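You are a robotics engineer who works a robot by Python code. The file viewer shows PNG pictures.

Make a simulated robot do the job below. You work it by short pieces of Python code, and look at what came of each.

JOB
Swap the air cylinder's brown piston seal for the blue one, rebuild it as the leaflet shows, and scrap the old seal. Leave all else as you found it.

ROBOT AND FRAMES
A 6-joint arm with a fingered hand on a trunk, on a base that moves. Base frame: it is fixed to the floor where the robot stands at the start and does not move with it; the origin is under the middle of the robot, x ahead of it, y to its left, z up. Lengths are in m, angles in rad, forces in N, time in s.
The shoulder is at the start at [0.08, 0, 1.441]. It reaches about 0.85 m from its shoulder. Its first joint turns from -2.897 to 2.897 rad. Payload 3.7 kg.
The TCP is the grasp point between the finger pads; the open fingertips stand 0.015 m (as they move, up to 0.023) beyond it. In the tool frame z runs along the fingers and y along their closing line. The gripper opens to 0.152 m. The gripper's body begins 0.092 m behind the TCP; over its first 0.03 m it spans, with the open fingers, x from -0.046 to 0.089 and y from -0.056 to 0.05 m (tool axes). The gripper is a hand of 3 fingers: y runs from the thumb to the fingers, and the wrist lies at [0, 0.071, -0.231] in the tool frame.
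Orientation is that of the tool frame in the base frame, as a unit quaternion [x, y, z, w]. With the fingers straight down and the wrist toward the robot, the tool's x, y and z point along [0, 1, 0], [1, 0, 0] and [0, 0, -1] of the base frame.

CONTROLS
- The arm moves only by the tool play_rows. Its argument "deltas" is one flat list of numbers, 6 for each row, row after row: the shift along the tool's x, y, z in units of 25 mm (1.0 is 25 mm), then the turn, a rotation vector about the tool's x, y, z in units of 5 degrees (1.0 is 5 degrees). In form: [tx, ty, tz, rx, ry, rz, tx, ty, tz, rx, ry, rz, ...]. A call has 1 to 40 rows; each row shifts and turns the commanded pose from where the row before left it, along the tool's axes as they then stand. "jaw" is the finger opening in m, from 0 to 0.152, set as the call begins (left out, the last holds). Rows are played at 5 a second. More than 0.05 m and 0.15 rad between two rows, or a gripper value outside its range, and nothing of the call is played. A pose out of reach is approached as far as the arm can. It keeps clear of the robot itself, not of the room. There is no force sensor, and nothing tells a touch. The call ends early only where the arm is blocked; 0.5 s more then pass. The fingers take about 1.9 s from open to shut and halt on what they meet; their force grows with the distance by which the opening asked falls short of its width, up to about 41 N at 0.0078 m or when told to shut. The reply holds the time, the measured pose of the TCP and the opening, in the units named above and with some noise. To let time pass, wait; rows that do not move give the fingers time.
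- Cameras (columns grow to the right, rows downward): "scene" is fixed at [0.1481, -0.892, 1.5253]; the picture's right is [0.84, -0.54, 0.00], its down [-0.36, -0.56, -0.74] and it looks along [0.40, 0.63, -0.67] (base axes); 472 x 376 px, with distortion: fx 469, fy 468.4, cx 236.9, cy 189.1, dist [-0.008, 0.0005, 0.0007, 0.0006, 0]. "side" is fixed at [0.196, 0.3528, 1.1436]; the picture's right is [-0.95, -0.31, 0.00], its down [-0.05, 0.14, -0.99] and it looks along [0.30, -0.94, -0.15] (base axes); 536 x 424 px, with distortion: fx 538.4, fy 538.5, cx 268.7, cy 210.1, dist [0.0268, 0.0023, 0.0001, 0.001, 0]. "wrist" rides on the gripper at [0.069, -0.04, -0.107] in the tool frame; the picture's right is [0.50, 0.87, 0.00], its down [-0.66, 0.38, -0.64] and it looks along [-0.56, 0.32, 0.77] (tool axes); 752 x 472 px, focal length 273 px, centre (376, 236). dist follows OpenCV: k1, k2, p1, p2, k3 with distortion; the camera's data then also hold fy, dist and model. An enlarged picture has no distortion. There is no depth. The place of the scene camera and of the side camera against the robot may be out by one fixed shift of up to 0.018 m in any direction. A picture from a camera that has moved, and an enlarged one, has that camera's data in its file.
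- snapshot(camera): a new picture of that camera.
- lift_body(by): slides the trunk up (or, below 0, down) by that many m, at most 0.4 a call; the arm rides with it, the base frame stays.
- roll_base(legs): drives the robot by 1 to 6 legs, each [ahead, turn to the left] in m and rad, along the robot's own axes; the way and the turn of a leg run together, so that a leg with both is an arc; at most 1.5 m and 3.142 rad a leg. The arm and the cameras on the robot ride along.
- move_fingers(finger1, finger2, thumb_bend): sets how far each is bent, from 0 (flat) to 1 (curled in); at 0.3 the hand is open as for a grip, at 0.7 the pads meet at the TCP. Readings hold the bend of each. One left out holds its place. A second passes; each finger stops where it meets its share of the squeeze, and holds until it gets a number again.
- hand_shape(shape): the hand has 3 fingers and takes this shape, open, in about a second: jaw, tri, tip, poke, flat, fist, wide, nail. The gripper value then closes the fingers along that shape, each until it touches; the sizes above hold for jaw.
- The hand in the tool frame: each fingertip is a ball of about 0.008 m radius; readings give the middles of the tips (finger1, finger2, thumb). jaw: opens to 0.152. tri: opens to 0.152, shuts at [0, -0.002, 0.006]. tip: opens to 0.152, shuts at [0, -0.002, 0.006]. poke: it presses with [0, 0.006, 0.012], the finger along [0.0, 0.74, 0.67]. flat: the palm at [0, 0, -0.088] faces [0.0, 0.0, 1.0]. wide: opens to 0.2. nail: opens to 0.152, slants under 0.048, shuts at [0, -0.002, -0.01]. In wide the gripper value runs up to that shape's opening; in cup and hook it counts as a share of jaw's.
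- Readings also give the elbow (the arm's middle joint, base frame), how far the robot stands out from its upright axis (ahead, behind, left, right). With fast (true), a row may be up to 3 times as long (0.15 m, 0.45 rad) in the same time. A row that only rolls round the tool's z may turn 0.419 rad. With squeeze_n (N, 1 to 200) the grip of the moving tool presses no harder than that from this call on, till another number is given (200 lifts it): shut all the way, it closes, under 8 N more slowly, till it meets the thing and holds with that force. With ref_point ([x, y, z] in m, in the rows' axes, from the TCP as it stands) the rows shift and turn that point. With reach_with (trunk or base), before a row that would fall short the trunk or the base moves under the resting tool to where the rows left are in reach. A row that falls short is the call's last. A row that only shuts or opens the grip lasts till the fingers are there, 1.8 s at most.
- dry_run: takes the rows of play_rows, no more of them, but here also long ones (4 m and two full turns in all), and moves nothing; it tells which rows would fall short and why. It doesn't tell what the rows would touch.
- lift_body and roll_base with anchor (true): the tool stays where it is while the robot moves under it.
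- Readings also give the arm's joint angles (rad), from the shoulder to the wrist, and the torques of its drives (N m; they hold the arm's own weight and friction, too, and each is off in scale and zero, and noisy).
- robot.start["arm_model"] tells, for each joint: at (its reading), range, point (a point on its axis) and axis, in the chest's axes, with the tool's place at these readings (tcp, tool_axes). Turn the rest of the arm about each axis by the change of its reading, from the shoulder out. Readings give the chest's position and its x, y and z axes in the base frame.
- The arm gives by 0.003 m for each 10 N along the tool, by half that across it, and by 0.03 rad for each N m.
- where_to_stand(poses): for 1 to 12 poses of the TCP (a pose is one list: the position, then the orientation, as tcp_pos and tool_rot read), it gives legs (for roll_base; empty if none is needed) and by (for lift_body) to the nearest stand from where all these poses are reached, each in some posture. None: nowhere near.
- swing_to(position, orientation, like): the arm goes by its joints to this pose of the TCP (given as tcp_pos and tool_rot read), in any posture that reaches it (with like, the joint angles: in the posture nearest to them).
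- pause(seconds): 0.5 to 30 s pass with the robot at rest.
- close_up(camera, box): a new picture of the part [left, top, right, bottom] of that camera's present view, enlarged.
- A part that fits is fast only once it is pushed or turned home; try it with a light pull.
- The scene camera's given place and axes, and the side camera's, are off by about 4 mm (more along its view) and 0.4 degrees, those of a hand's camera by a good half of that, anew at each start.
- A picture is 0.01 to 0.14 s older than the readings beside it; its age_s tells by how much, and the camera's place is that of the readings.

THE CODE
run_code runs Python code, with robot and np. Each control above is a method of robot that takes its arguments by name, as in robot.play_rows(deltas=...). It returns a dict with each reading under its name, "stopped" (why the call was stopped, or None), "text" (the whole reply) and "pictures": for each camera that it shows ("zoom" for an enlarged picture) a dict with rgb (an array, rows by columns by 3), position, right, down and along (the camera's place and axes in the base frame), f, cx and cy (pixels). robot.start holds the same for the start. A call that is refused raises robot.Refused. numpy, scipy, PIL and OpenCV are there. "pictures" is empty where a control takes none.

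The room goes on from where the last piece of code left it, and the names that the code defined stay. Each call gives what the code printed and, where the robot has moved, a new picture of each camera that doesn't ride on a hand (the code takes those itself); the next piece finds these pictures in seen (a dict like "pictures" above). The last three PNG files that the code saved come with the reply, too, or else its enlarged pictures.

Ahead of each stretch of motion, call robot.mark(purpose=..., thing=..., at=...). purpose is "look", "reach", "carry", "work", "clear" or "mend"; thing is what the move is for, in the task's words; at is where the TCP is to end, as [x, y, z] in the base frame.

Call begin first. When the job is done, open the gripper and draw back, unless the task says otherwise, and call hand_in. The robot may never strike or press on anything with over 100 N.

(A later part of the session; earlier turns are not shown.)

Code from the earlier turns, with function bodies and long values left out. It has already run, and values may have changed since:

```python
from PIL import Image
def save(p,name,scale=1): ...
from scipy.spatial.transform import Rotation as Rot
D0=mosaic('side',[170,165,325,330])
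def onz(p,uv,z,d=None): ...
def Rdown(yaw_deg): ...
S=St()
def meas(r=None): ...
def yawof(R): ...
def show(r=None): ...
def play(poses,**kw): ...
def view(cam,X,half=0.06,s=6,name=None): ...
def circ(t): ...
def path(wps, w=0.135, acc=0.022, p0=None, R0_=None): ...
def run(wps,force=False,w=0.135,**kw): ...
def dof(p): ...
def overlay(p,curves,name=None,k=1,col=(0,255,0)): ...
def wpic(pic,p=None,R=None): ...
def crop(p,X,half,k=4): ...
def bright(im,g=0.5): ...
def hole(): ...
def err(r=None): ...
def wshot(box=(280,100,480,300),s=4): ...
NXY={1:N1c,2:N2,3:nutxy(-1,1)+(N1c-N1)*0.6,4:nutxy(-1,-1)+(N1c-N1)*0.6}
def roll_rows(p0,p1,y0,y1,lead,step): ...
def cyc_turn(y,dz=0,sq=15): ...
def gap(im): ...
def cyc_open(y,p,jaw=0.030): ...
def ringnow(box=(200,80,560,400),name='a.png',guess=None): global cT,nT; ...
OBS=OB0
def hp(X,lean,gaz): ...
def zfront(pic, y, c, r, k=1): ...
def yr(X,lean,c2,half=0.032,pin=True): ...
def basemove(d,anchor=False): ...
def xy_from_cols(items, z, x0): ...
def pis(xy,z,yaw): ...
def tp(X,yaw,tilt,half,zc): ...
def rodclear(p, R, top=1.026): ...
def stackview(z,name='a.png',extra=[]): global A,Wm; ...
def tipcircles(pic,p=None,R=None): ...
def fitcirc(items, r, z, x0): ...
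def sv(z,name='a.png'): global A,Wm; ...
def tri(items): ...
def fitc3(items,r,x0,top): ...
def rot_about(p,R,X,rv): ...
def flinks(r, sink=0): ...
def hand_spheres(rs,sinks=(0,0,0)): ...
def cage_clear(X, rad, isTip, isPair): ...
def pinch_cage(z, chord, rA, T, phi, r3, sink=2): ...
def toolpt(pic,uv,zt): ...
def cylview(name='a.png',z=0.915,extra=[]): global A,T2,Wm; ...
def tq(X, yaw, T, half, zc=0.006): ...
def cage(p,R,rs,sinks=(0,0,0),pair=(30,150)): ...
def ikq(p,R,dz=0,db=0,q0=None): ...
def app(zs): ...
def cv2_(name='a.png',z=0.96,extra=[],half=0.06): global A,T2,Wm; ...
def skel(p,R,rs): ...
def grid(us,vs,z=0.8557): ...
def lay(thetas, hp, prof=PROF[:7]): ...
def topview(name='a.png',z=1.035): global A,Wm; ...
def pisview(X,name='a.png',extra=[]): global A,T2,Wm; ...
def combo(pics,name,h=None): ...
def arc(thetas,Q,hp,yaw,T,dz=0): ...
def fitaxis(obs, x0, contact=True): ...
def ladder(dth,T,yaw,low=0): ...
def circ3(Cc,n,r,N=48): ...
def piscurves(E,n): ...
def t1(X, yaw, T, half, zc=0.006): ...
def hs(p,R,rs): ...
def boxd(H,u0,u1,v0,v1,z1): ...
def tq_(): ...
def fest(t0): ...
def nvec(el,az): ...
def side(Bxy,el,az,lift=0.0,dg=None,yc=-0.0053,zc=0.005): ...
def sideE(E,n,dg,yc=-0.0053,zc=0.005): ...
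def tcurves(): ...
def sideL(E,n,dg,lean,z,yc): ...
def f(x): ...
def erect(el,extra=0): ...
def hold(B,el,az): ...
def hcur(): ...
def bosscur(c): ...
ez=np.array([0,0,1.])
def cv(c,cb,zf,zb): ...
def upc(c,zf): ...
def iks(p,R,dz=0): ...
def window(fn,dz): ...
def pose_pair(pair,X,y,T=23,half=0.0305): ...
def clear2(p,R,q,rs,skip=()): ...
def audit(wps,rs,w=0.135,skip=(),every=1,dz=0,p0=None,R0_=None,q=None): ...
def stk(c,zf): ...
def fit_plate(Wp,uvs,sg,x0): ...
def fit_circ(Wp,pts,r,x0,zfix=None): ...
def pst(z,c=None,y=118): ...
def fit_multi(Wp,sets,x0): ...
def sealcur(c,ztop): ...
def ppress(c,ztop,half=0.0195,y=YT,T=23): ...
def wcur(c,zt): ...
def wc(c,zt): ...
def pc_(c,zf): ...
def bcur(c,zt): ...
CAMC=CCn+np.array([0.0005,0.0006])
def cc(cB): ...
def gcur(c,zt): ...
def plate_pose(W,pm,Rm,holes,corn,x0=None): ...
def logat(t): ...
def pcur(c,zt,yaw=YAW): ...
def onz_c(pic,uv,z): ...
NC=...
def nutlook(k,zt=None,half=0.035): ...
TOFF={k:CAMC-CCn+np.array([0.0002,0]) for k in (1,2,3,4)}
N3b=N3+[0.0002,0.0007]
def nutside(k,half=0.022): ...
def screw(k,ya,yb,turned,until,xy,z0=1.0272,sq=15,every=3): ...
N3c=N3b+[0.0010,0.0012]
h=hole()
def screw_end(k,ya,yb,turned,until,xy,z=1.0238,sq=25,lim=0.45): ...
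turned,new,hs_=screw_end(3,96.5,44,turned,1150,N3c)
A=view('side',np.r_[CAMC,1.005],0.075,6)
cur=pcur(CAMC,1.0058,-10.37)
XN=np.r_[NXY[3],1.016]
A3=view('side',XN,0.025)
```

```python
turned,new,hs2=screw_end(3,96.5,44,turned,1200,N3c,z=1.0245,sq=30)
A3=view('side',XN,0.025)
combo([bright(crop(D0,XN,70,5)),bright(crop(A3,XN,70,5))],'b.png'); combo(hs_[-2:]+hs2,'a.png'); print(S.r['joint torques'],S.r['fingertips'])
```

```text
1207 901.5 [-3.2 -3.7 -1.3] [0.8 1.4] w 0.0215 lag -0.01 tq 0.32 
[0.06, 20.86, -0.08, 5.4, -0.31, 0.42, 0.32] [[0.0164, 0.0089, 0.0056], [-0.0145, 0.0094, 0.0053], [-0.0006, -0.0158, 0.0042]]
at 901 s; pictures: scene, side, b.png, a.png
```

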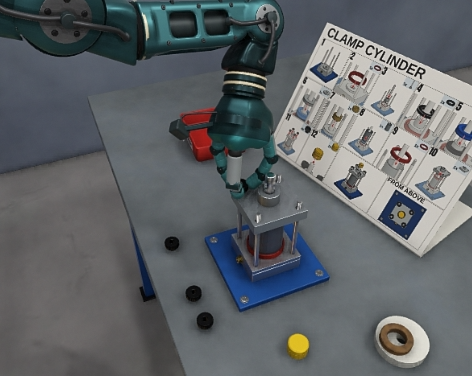

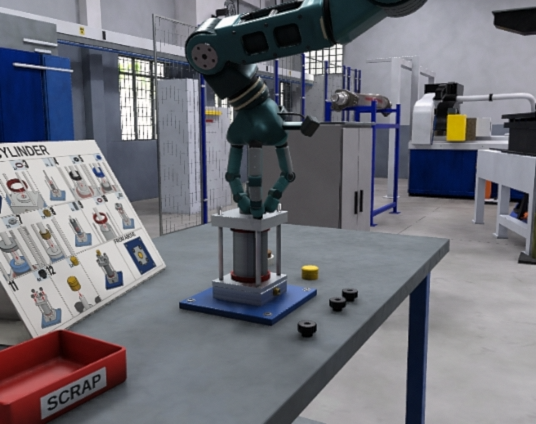

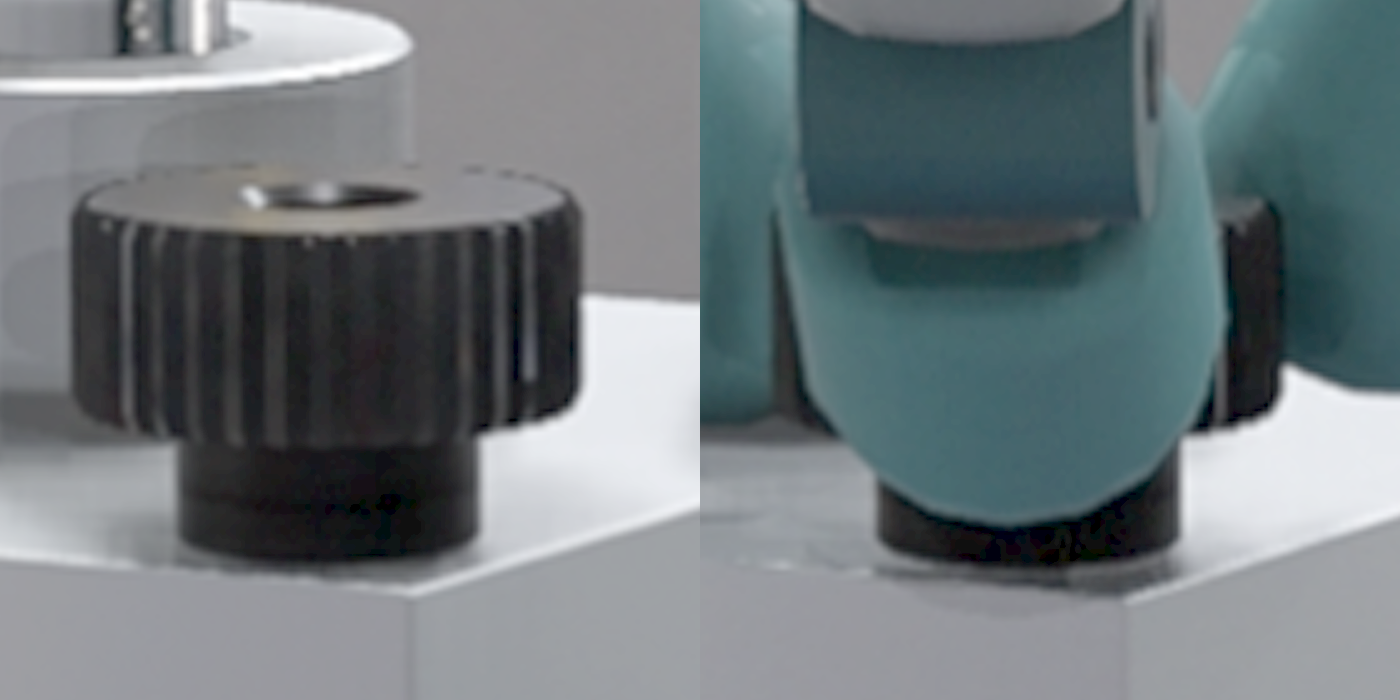

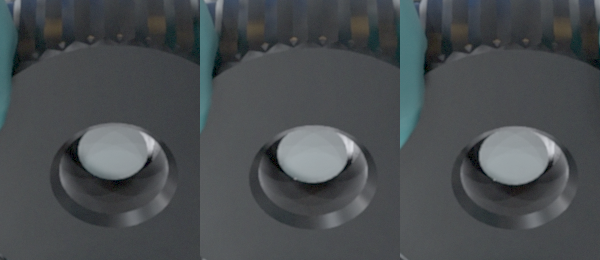

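```python
A=view('side',np.r_[CAMC,1.005],0.075,6); B=view('scene',np.r_[CAMC,1.005],0.075,6)
cur=pcur(CAMC,1.0058,-10.37)
overlay(A,cur,'a.png',k=3); overlay(B,cur,'b.png',k=3)
```

```text
at 901 s; pictures: a.png, b.png
```

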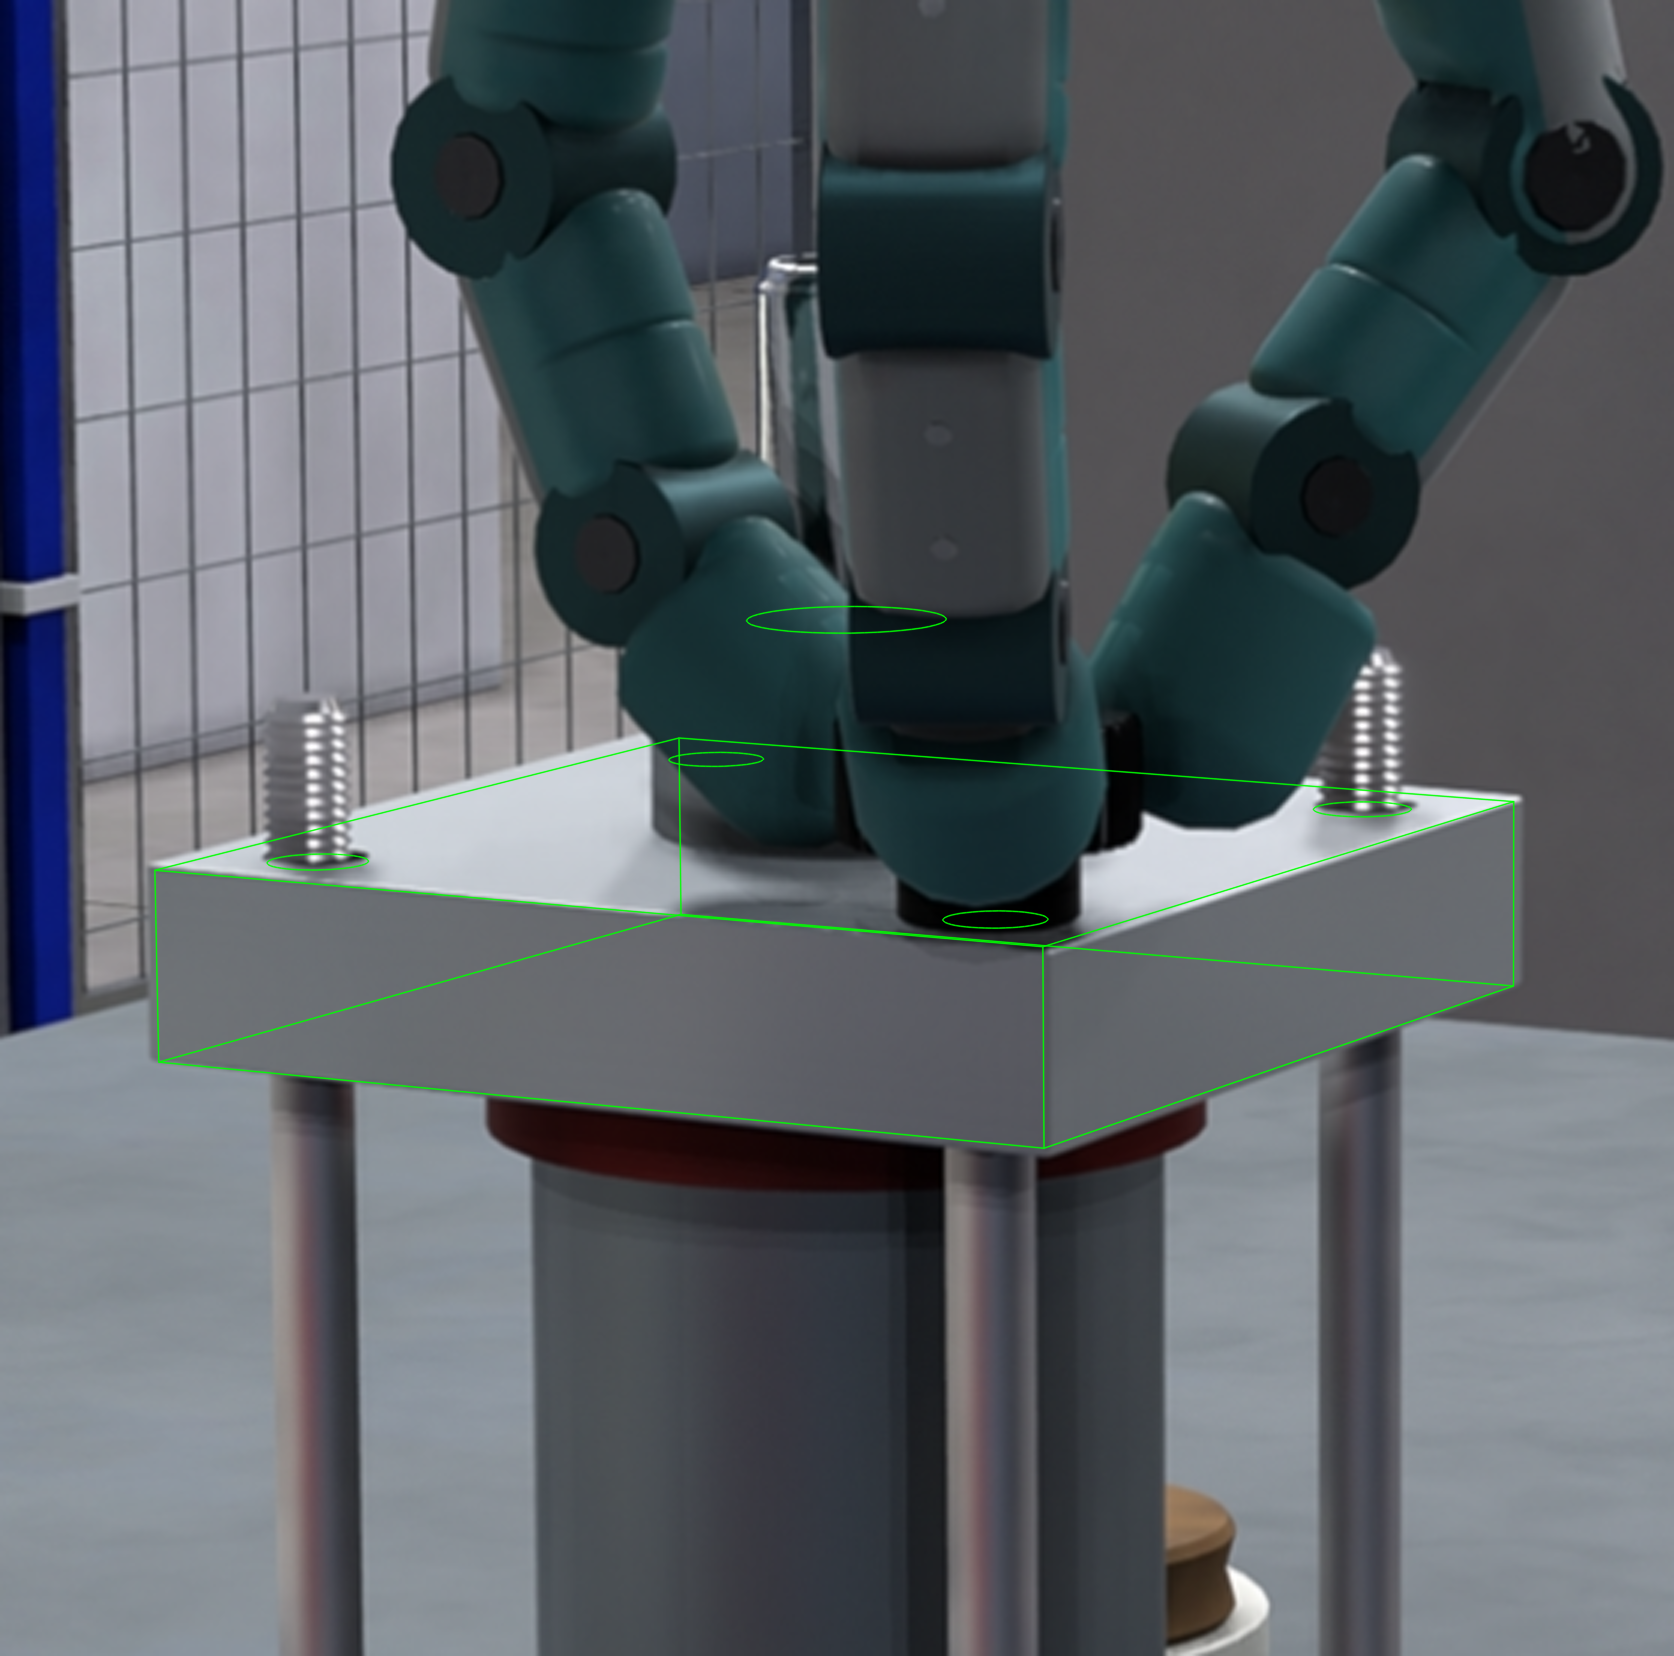

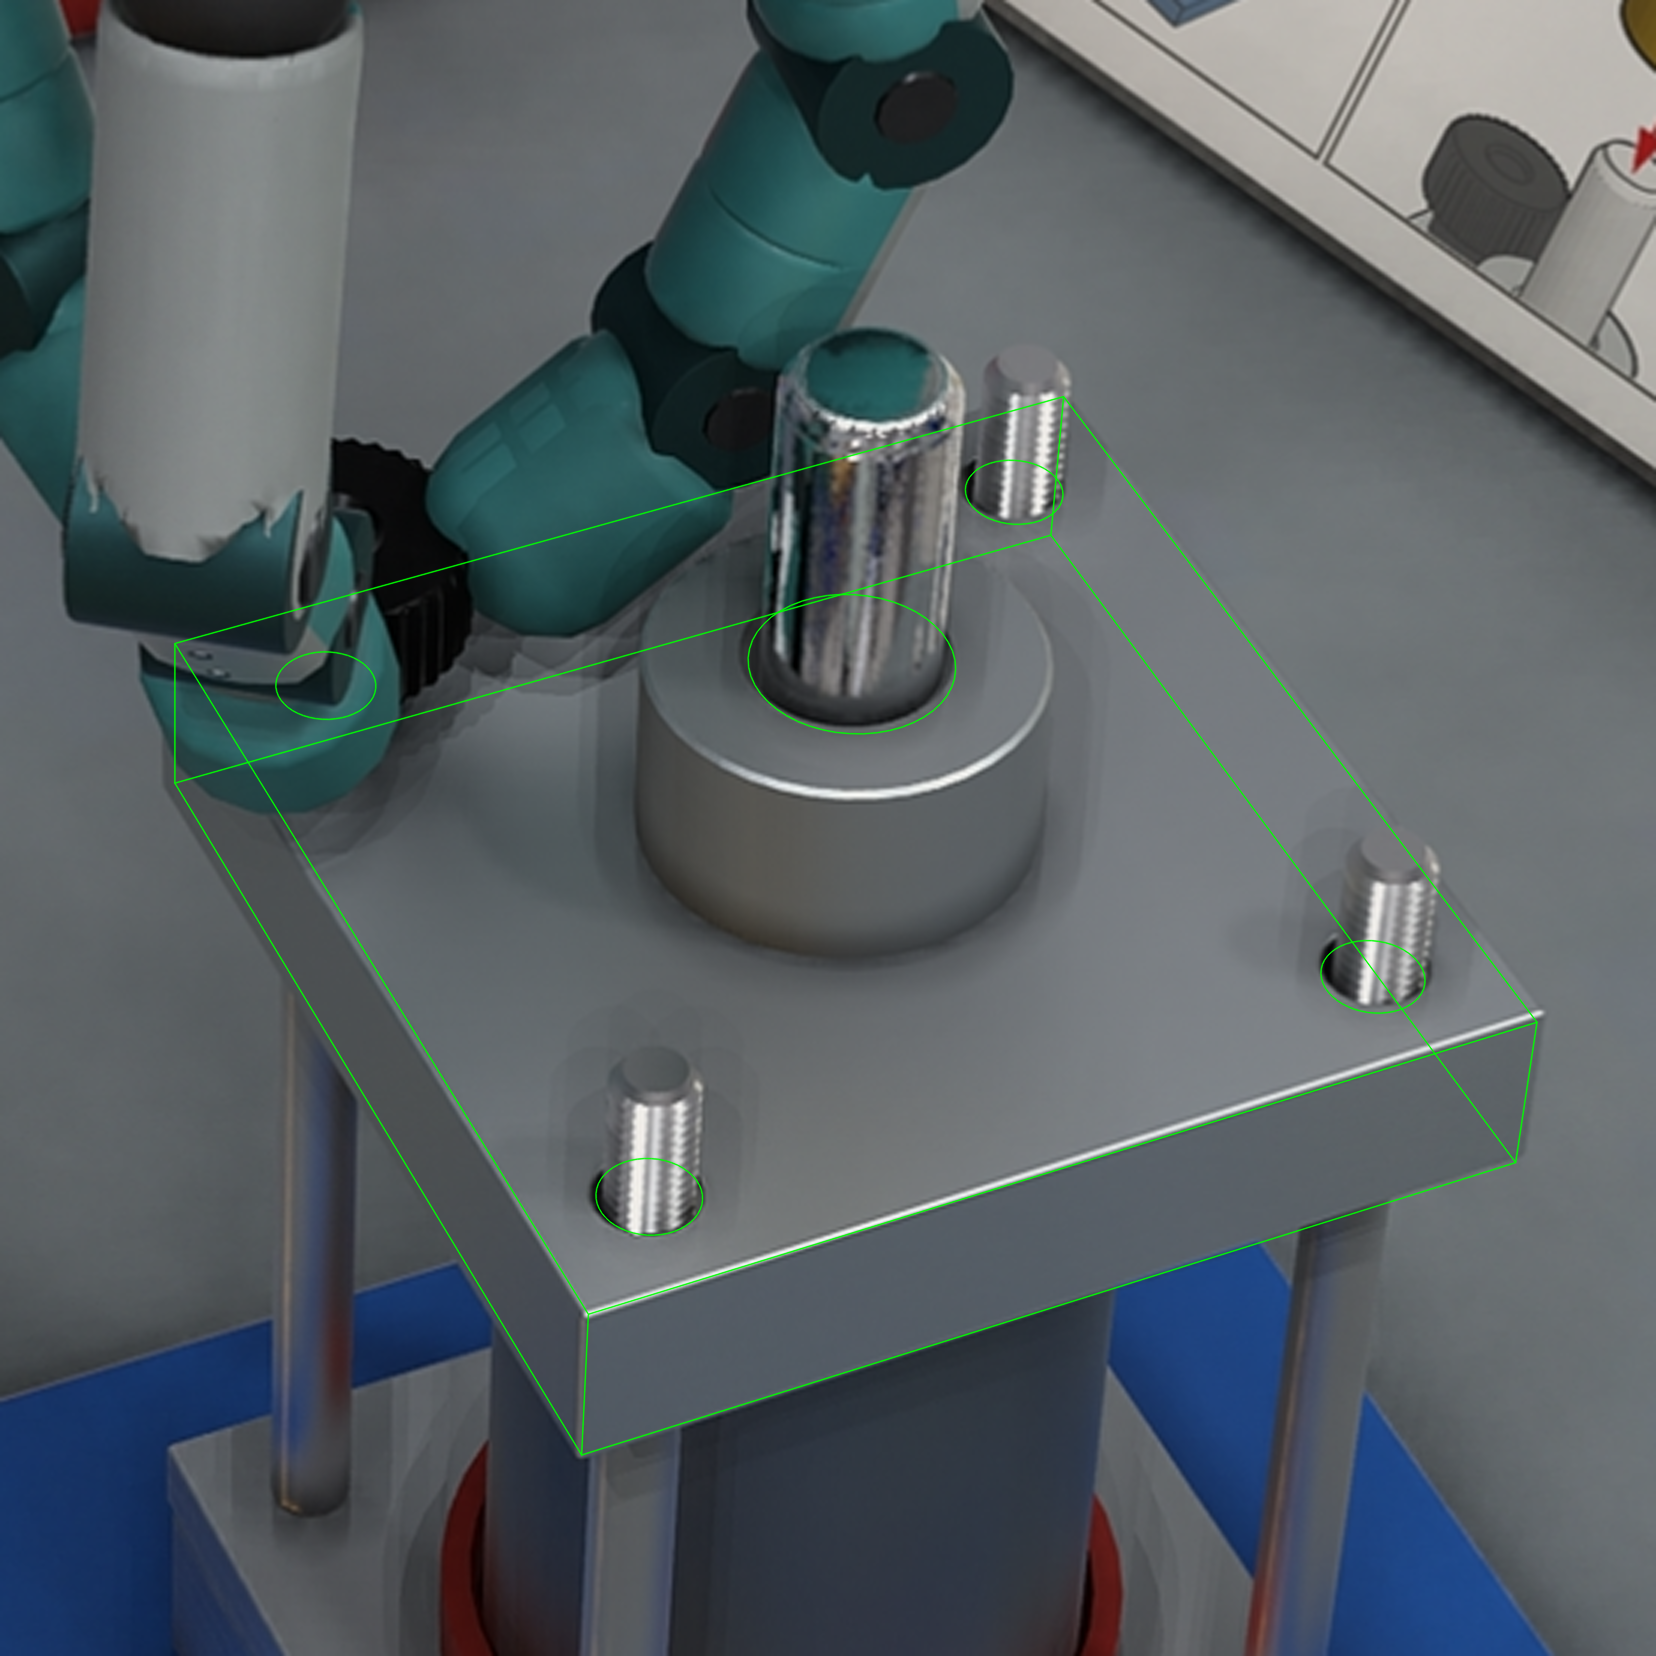

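```python
robot.mark(purpose='mend',thing='third thumb nut',at=list(S.p))
play(roll_rows(S.p.copy(),np.r_[N3b+[0.0005,0.0003],1.0248],44,86,0,16),squeeze_n=20); show(); turned-=42
A=view('side',np.r_[CAMC,1.005],0.075,6); B=view('scene',np.r_[CAMC,1.005],0.075,6)
combo([overlay(A,cur,k=2),overlay(B,cur,k=2)],'a.png')
A3=view('side',XN,0.025); combo([bright(crop(D0,XN,70,5)),bright(crop(A3,XN,70,5))],'b.png')
```

```text
t 902.7 tcp [ 0.4703 -0.4183  1.0216] yaw 86.2 err mm [ 0.8 -0.8 -3.2] deg [ 0.11 -0.23  0.22] w 0.0214 bend [0.65, 0.65, 0.65] chest z 1.4755 stop None
at 903 s; pictures: scene, side, a.png, b.png
```

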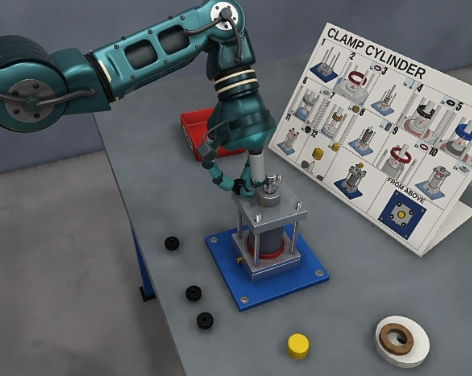

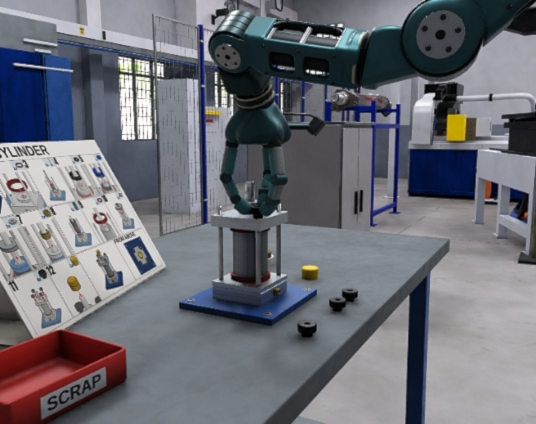

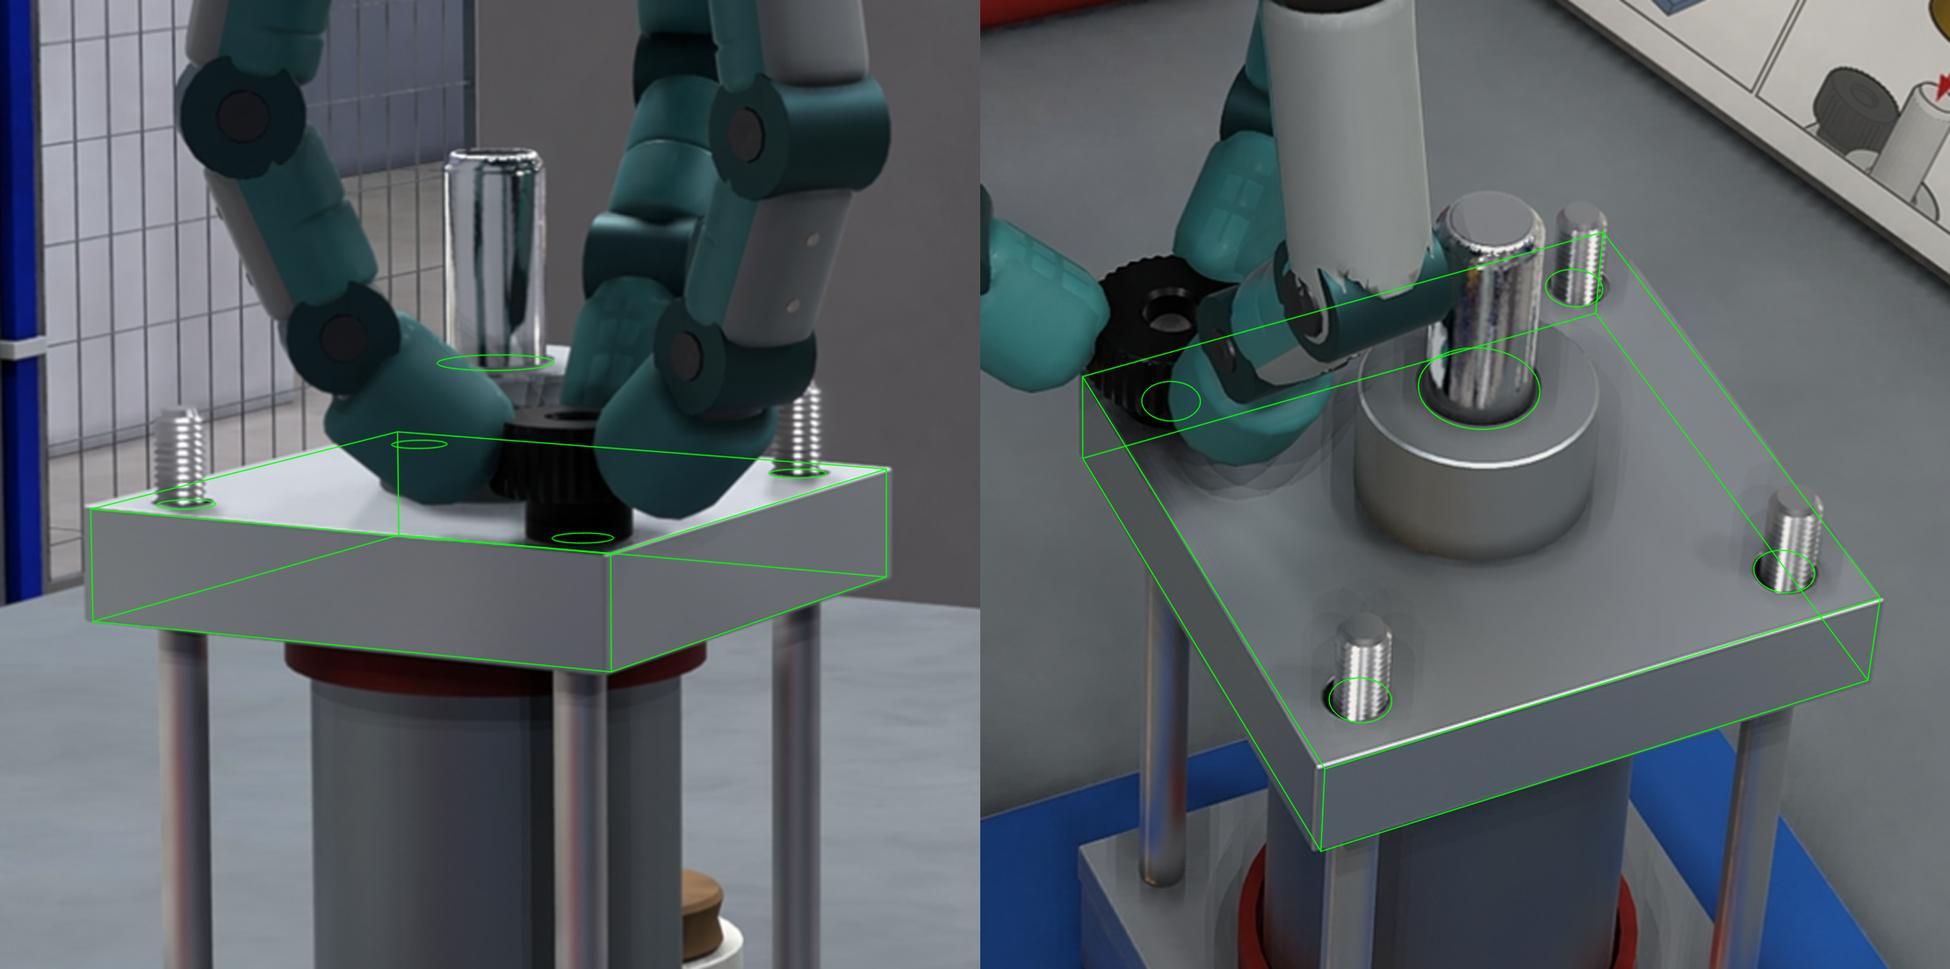

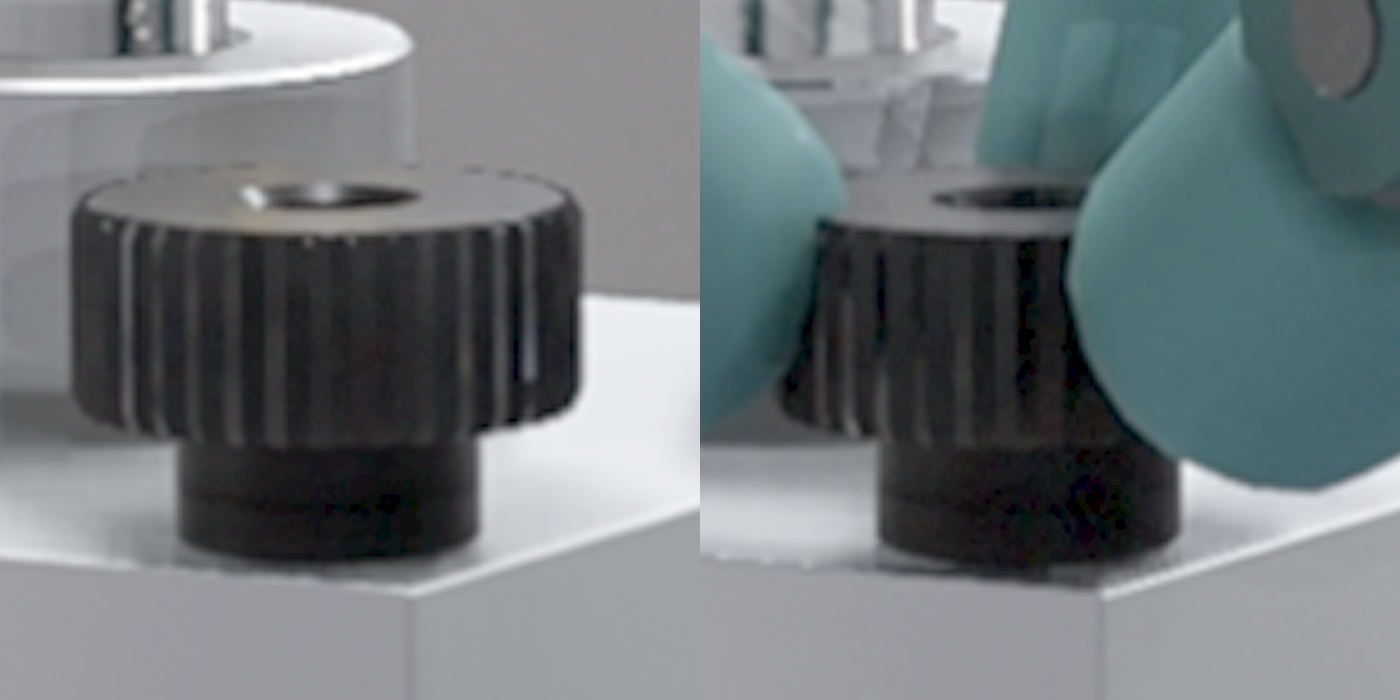

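```python
OBS.pop('nut3',None); OBS['cyl']=(OBS['cyl'][0],0.066,1.025)
def goto_nut(k,yaw,name,off=(-0.002,-0.0006),zc=1.066,go=True):
    T=NC[k]+off; p1=S.p+[0,0,0.0008]; R1=S.R.copy(); y0=yawof(R1)
    wps=[(np.r_[p1[:2],zc],Rdown(y0+0.12*(yaw-y0)),0.018,0.022),(np.r_[T,zc],Rdown(y0+0.75*(yaw-y0)),0.055,0.04),(np.r_[T,0.893],Rdown(yaw),0,0.035)]
    audit(wps,[0.025]*3,p0=p1,R0_=R1,skip=('nut%d'%k,))
    pl=[(p1,R1)]*2+path(wps,p0=p1,R0_=R1); print([tuple((p*1000).round().astype(int).tolist()) for p,_ in pl])
    if not go: return
    robot.mark(purpose='clear',thing=name[0],at=[p1[0],p1[1],zc]); play(pl[:5],jaw=0.035)
    robot.mark(purpose='reach',thing=name[1],at=[T[0],T[1],0.8732]); play(pl[5:]); show()
    W=wshot((300,120,460,280),5); pm,Rm=meas()
    overlay(wpic(W,pm,Rm),[circ3(np.r_[pm[:2],0.8741],ez,r) for r in (0.013,0.004)],'a.png'); return wpic(W,pm,Rm)
goto_nut(1,125,None,go=False)
```

```text
11 rows cyl3 cyl24 cyl26 cyl36 cyl61 cyl75 cyl66 cyl62 cyl58 tabl44 tabl22
q range [-0.32  0.19  0.    1.08 -0.72 -1.81 -2.47] [-0.    0.73  0.    1.85 -0.45 -1.07 -1.7 ] max step 0.22
[(470, -418, 1026), (470, -418, 1026), (470, -418, 1043), (462, -423, 1064), (432, -445, 1066), (402, -468, 1066), (371, -491, 1065), (346, -509, 1048), (339, -515, 1015), (338, -515, 982), (338, -515, 948), (338, -515, 915), (338, -515, 893)]
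at 903 s; pictures: none, as the robot has not moved
```

```python
Wp=goto_nut(1,125,('third thumb nut','first thumb nut'))
```

```text
11 rows cyl3 cyl24 cyl26 cyl36 cyl61 cyl75 cyl66 cyl62 cyl58 tabl44 tabl22
q range [-0.32  0.19  0.    1.08 -0.72 -1.81 -2.47] [-0.    0.73  0.    1.85 -0.45 -1.07 -1.7 ] max step 0.22
[(470, -418, 1026), (470, -418, 1026), (470, -418, 1043), (462, -423, 1064), (432, -445, 1066), (402, -468, 1066), (371, -491, 1065), (346, -509, 1048), (339, -515, 1015), (338, -515, 982), (338, -515, 948), (338, -515, 915), (338, -515, 893)]
t 907.1 tcp [ 0.3414 -0.5157  0.8898] yaw 124.9 err mm [ 2.9 -0.5 -3.2] deg [ 0.    0.   -0.09] w 0.0348 bend [0.61, 0.61, 0.61] chest z 1.4755 stop None
at 907 s; pictures: scene, side, a.png
```

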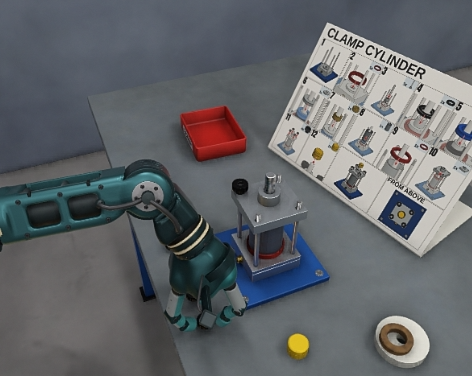

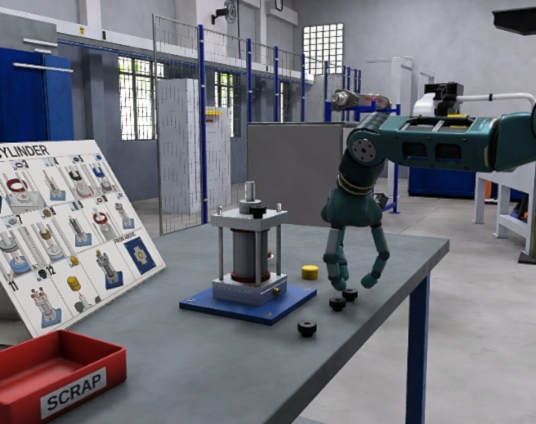

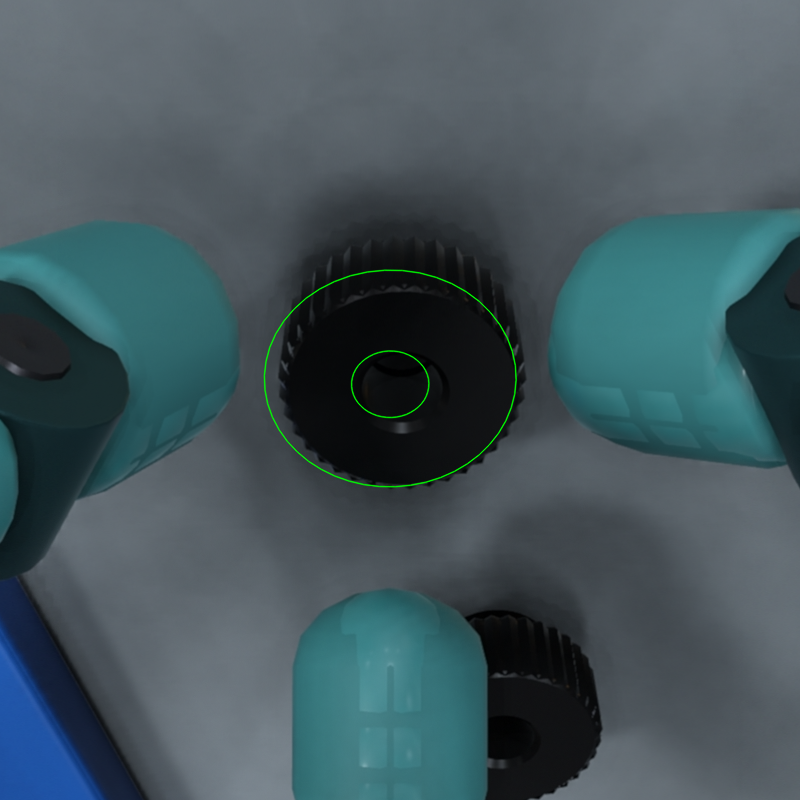

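```python
def take_nut(Wp,uv,z=0.8742,gain=0.8):
    pm,Rm=meas(); X=onz(Wp,uv,0.8741); d=(X[:2]-pm[:2])*gain; print('offset',(d*1000).round(1))
    pc=np.r_[S.p[:2]+d,z]
    run([(pc,S.R,0,0.008)]); play([(pc+[0,0,-0.0005],S.R)]*3,jaw=0.0,squeeze_n=12); show()
    c,rr=circ(S.r['fingertips']); print('centre',(c*1000).round(1),rr*1000); return pc
pc=take_nut(Wp,(403,393))
W=wshot((300,120,460,280),5); save(W,'a.png')
N1=NXY[1]+[0.0,0.0008]
wps=[(np.r_[pc[:2],1.075],Rdown(135),0.07,0.035),(np.r_[N1+[-0.03,-0.025],1.068],Rdown(152),0.02,0.035),(np.r_[N1,1.064],Rdown(154),0.014,0.025),(np.r_[N1,1.042],Rdown(154),0,0.012)]
Q=audit(wps,[0.02]*3,skip=('nut1',))
print([tuple((p*1000).round().astype(int).tolist()) for p,_ in path(wps)])
print(cage(np.r_[N1,1.026],Rdown(154),[24]*3),cage(np.r_[N1,1.026],Rdown(99),[24]*3))
```

```text
offset [-0.6  1.2]
t 908.0 tcp [ 0.3393 -0.5154  0.8719] yaw 124.8 err mm [ 1.5 -1.5 -2.3] deg [-0.04 -0.25 -0.2 ] w 0.0348 bend [0.61, 0.61, 0.61] chest z 1.4757 stop None
t 909.4 tcp [ 0.3392 -0.5153  0.8714] yaw 124.8 err mm [ 1.4 -1.4 -2.3] deg [-0.04 -0.25 -0.2 ] w 0.0213 bend [0.65, 0.65, 0.64] chest z 1.4757 stop None
centre [-0.6 -0.8] 18.604662499070884
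13 rows tabl28 cyl54 cyl68 cyl71 cyl80 cyl75 cyl56 cyl38 cyl29 cyl27 rod23 cyl13 cyl2
q range [-0.08  0.17  0.    1.04 -0.44 -1.55 -2.94] [ 0.01  0.75  0.    1.89 -0.14 -1.08 -2.42] max step 0.18
[(338, -514, 899), (338, -514, 933), (338, -514, 967), (338, -514, 1002), (342, -514, 1035), (362, -515, 1062), (395, -518, 1072), (429, -520, 1071), (463, -522, 1069), (495, -520, 1068), (516, -506, 1065), (524, -499, 1053), (525, -499, 1042)]
{'tie': 11.6, 'rod': 7.3, 'block': 113.1, 'gask': 104.5, 'plate': 144.8, 'table': 155.1, 'stack': 84.1} {'tie': 11.6, 'rod': 9.7, 'block': 113.1, 'gask': 104.5, 'plate': 144.8, 'table': 155.1, 'stack': 84.3}
at 909 s; pictures: scene, side, a.png
```

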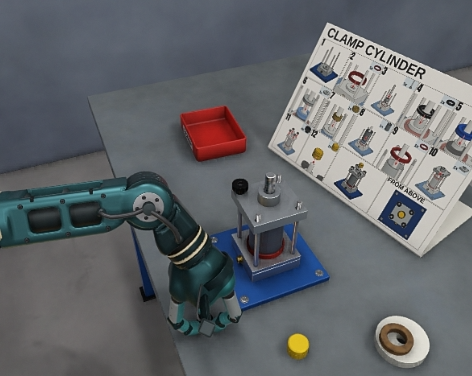

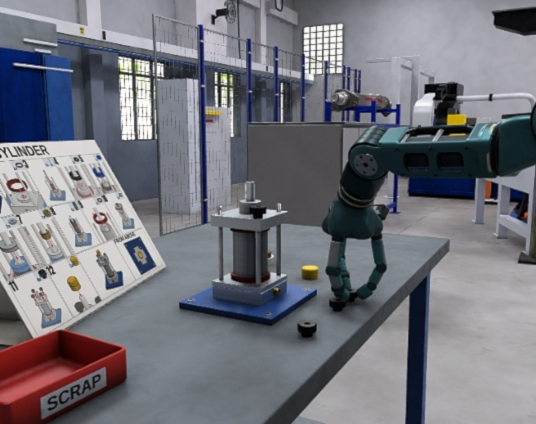

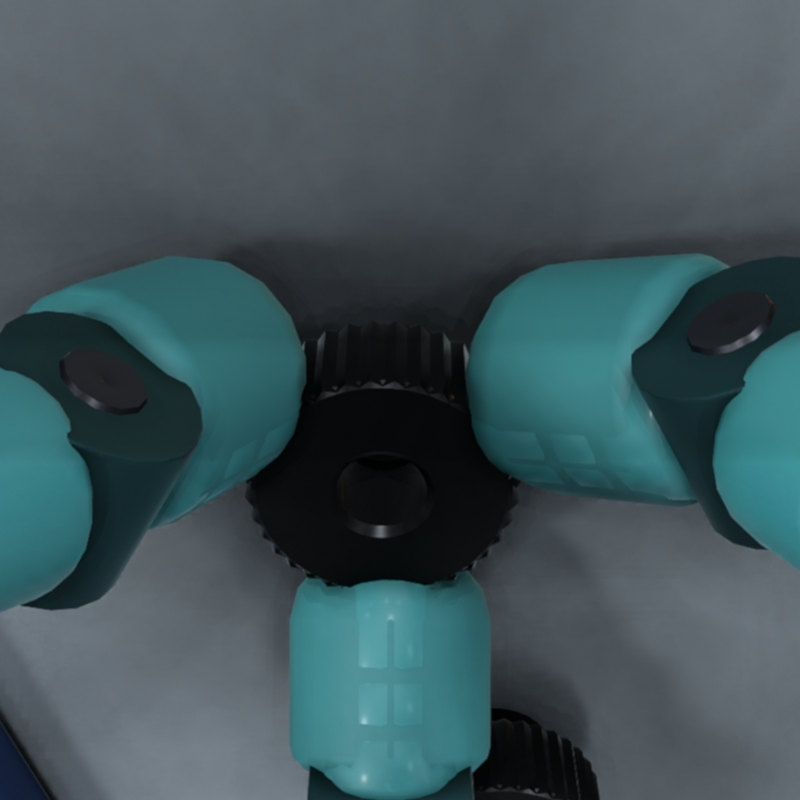

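```python
robot.mark(purpose='carry',thing='first thumb nut',at=[N1[0],N1[1],1.028])
wps=[(np.r_[pc[:2],1.075],Rdown(133),0.07,0.035),(np.r_[N1+[-0.03,-0.025],1.068],Rdown(148),0.02,0.035),(np.r_[N1,1.064],Rdown(153.5),0.014,0.025),(np.r_[N1,1.0425],Rdown(154),0,0.010)]
run(wps); print(S.r['fingertips']); A,B,W=nutlook(1)
```

```text
t 912.5 tcp [ 0.5248 -0.4989  1.0417] yaw 153.9 err mm [ 0.3 -0.1 -0.8] deg [ 0.44 -0.27 -0.15] w 0.0212 bend [0.65, 0.65, 0.64] chest z 1.4757 stop None
[[0.0151, 0.0092, 0.0067], [-0.0167, 0.0085, 0.0057], [-0.0001, -0.0194, 0.0062]]
at 912 s; pictures: scene, side, a.png, b.png
```

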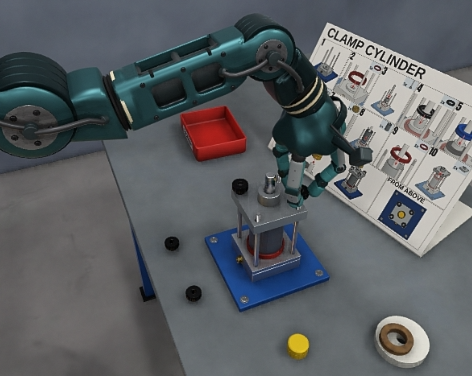

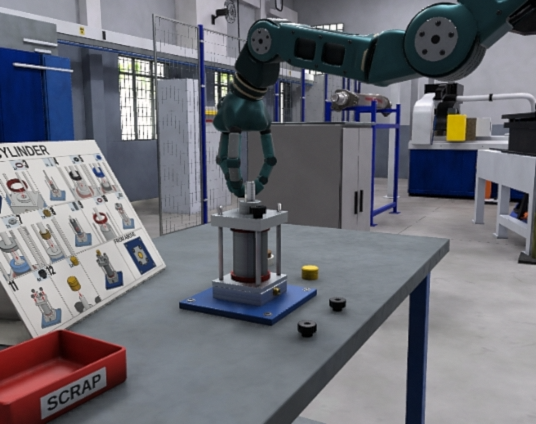

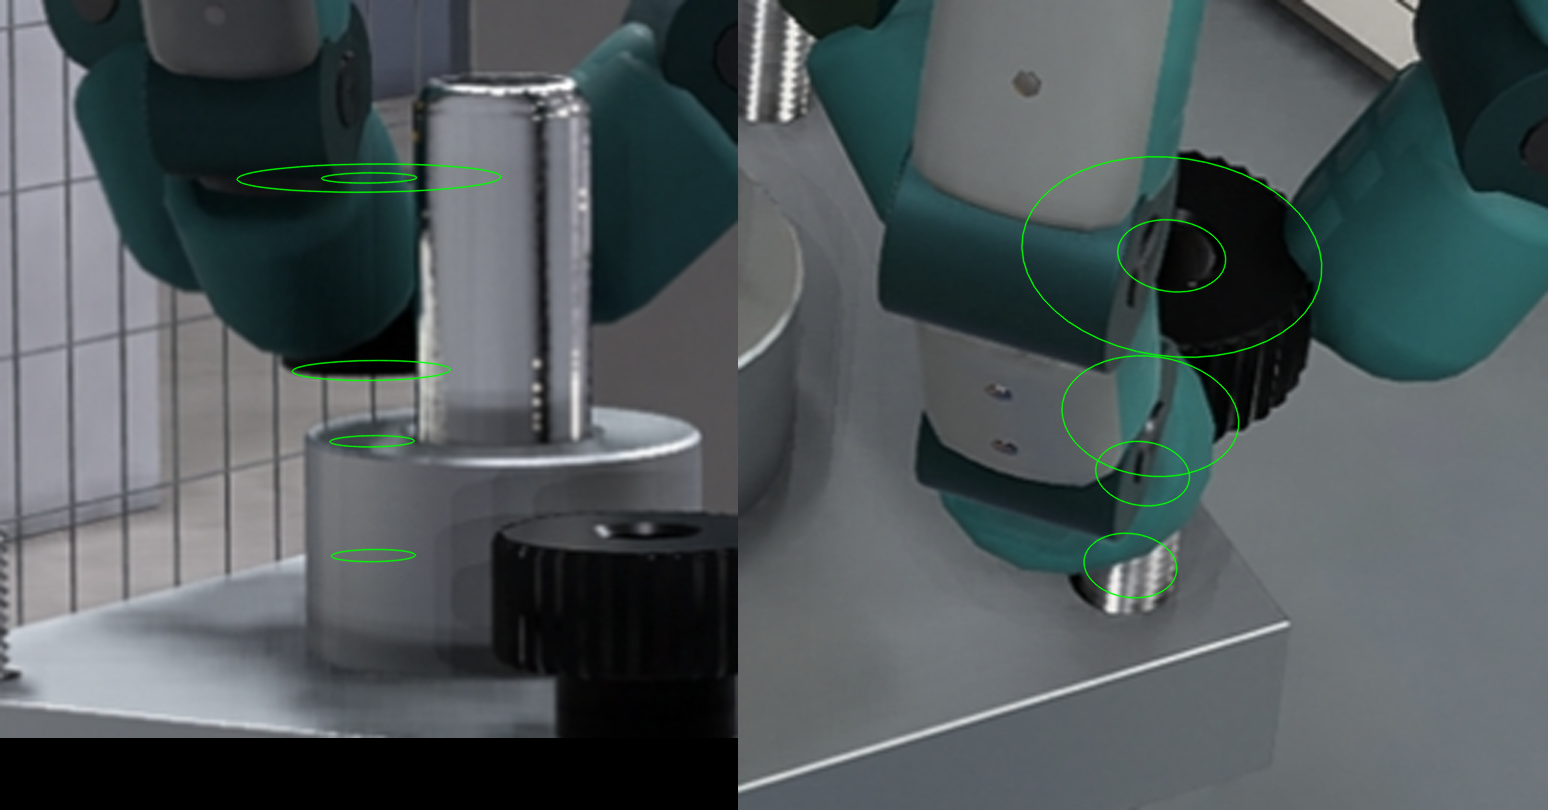

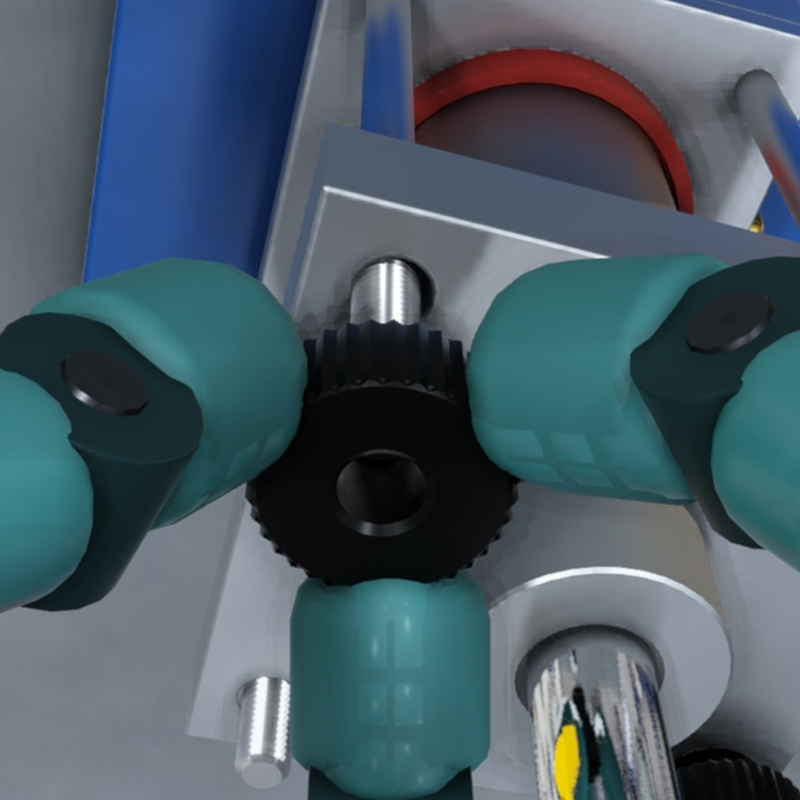

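```python
N1b=N1+[-0.0002,-0.0005]
play([(np.r_[N1b,z],S.R) for z in (1.0405,1.037,1.034,1.031,1.028,1.026)]); show(); h0=hole()
ok=err()[2]<0.003
if ok:
    robot.mark(purpose='work',thing='first thumb nut',at=[N1b[0],N1b[1],1.024])
    play(roll_rows(S.p.copy(),S.p+[0,0,-0.0012],154,99.5,0,16),squeeze_n=15); show(); h1=hole()
    turned1=54.5
    def nutscene(k,half=0.022):
        X=np.r_[NXY[k]+TOFF[k],1.016]; B=view('scene',X,half)
        return overlay(dict(B,rgb=np.array(bright(Image.fromarray(B['rgb'])))),[circ3(np.r_[X[:2],1.0242],ez,0.0125)],k=2)
    b1=nutscene(1)
    turned1,_=screw(1,155,99.5,turned1,160,N1b+[0.0008,0.0006],every=9); h2=hole()
    combo([h0,h1,h2,b1,nutscene(1)],'a.png'); print([gap(h) for h in (h0,h1,h2)])
```

```text
t 914.2 tcp [ 0.5243 -0.4997  1.0255] yaw 153.9 err mm [-0.  -0.4 -0.5] deg [ 0.44 -0.27 -0.15] w 0.0212 bend [0.65, 0.64, 0.64] chest z 1.4768 stop None
t 915.7 tcp [ 0.5248 -0.4987  1.0252] yaw 99.6 err mm [0.5 0.6 0.4] deg [ 0.02 -0.23  0.14] w 0.0211 bend [0.66, 0.65, 0.64] chest z 1.4768 stop None
110 919.4 [-1.5 -2.7 -0.5] [-0.5  0.3] w 0.023 lag 0.14 tq 0.19 
166 923.1 [-2.1 -2.4 -0.2] [-0.8  0.7] w 0.0217 lag 0.02 tq 0.28 
[(235, 84), (245, 79), (237, 73)]
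at 923 s; pictures: scene, side, a.png
```

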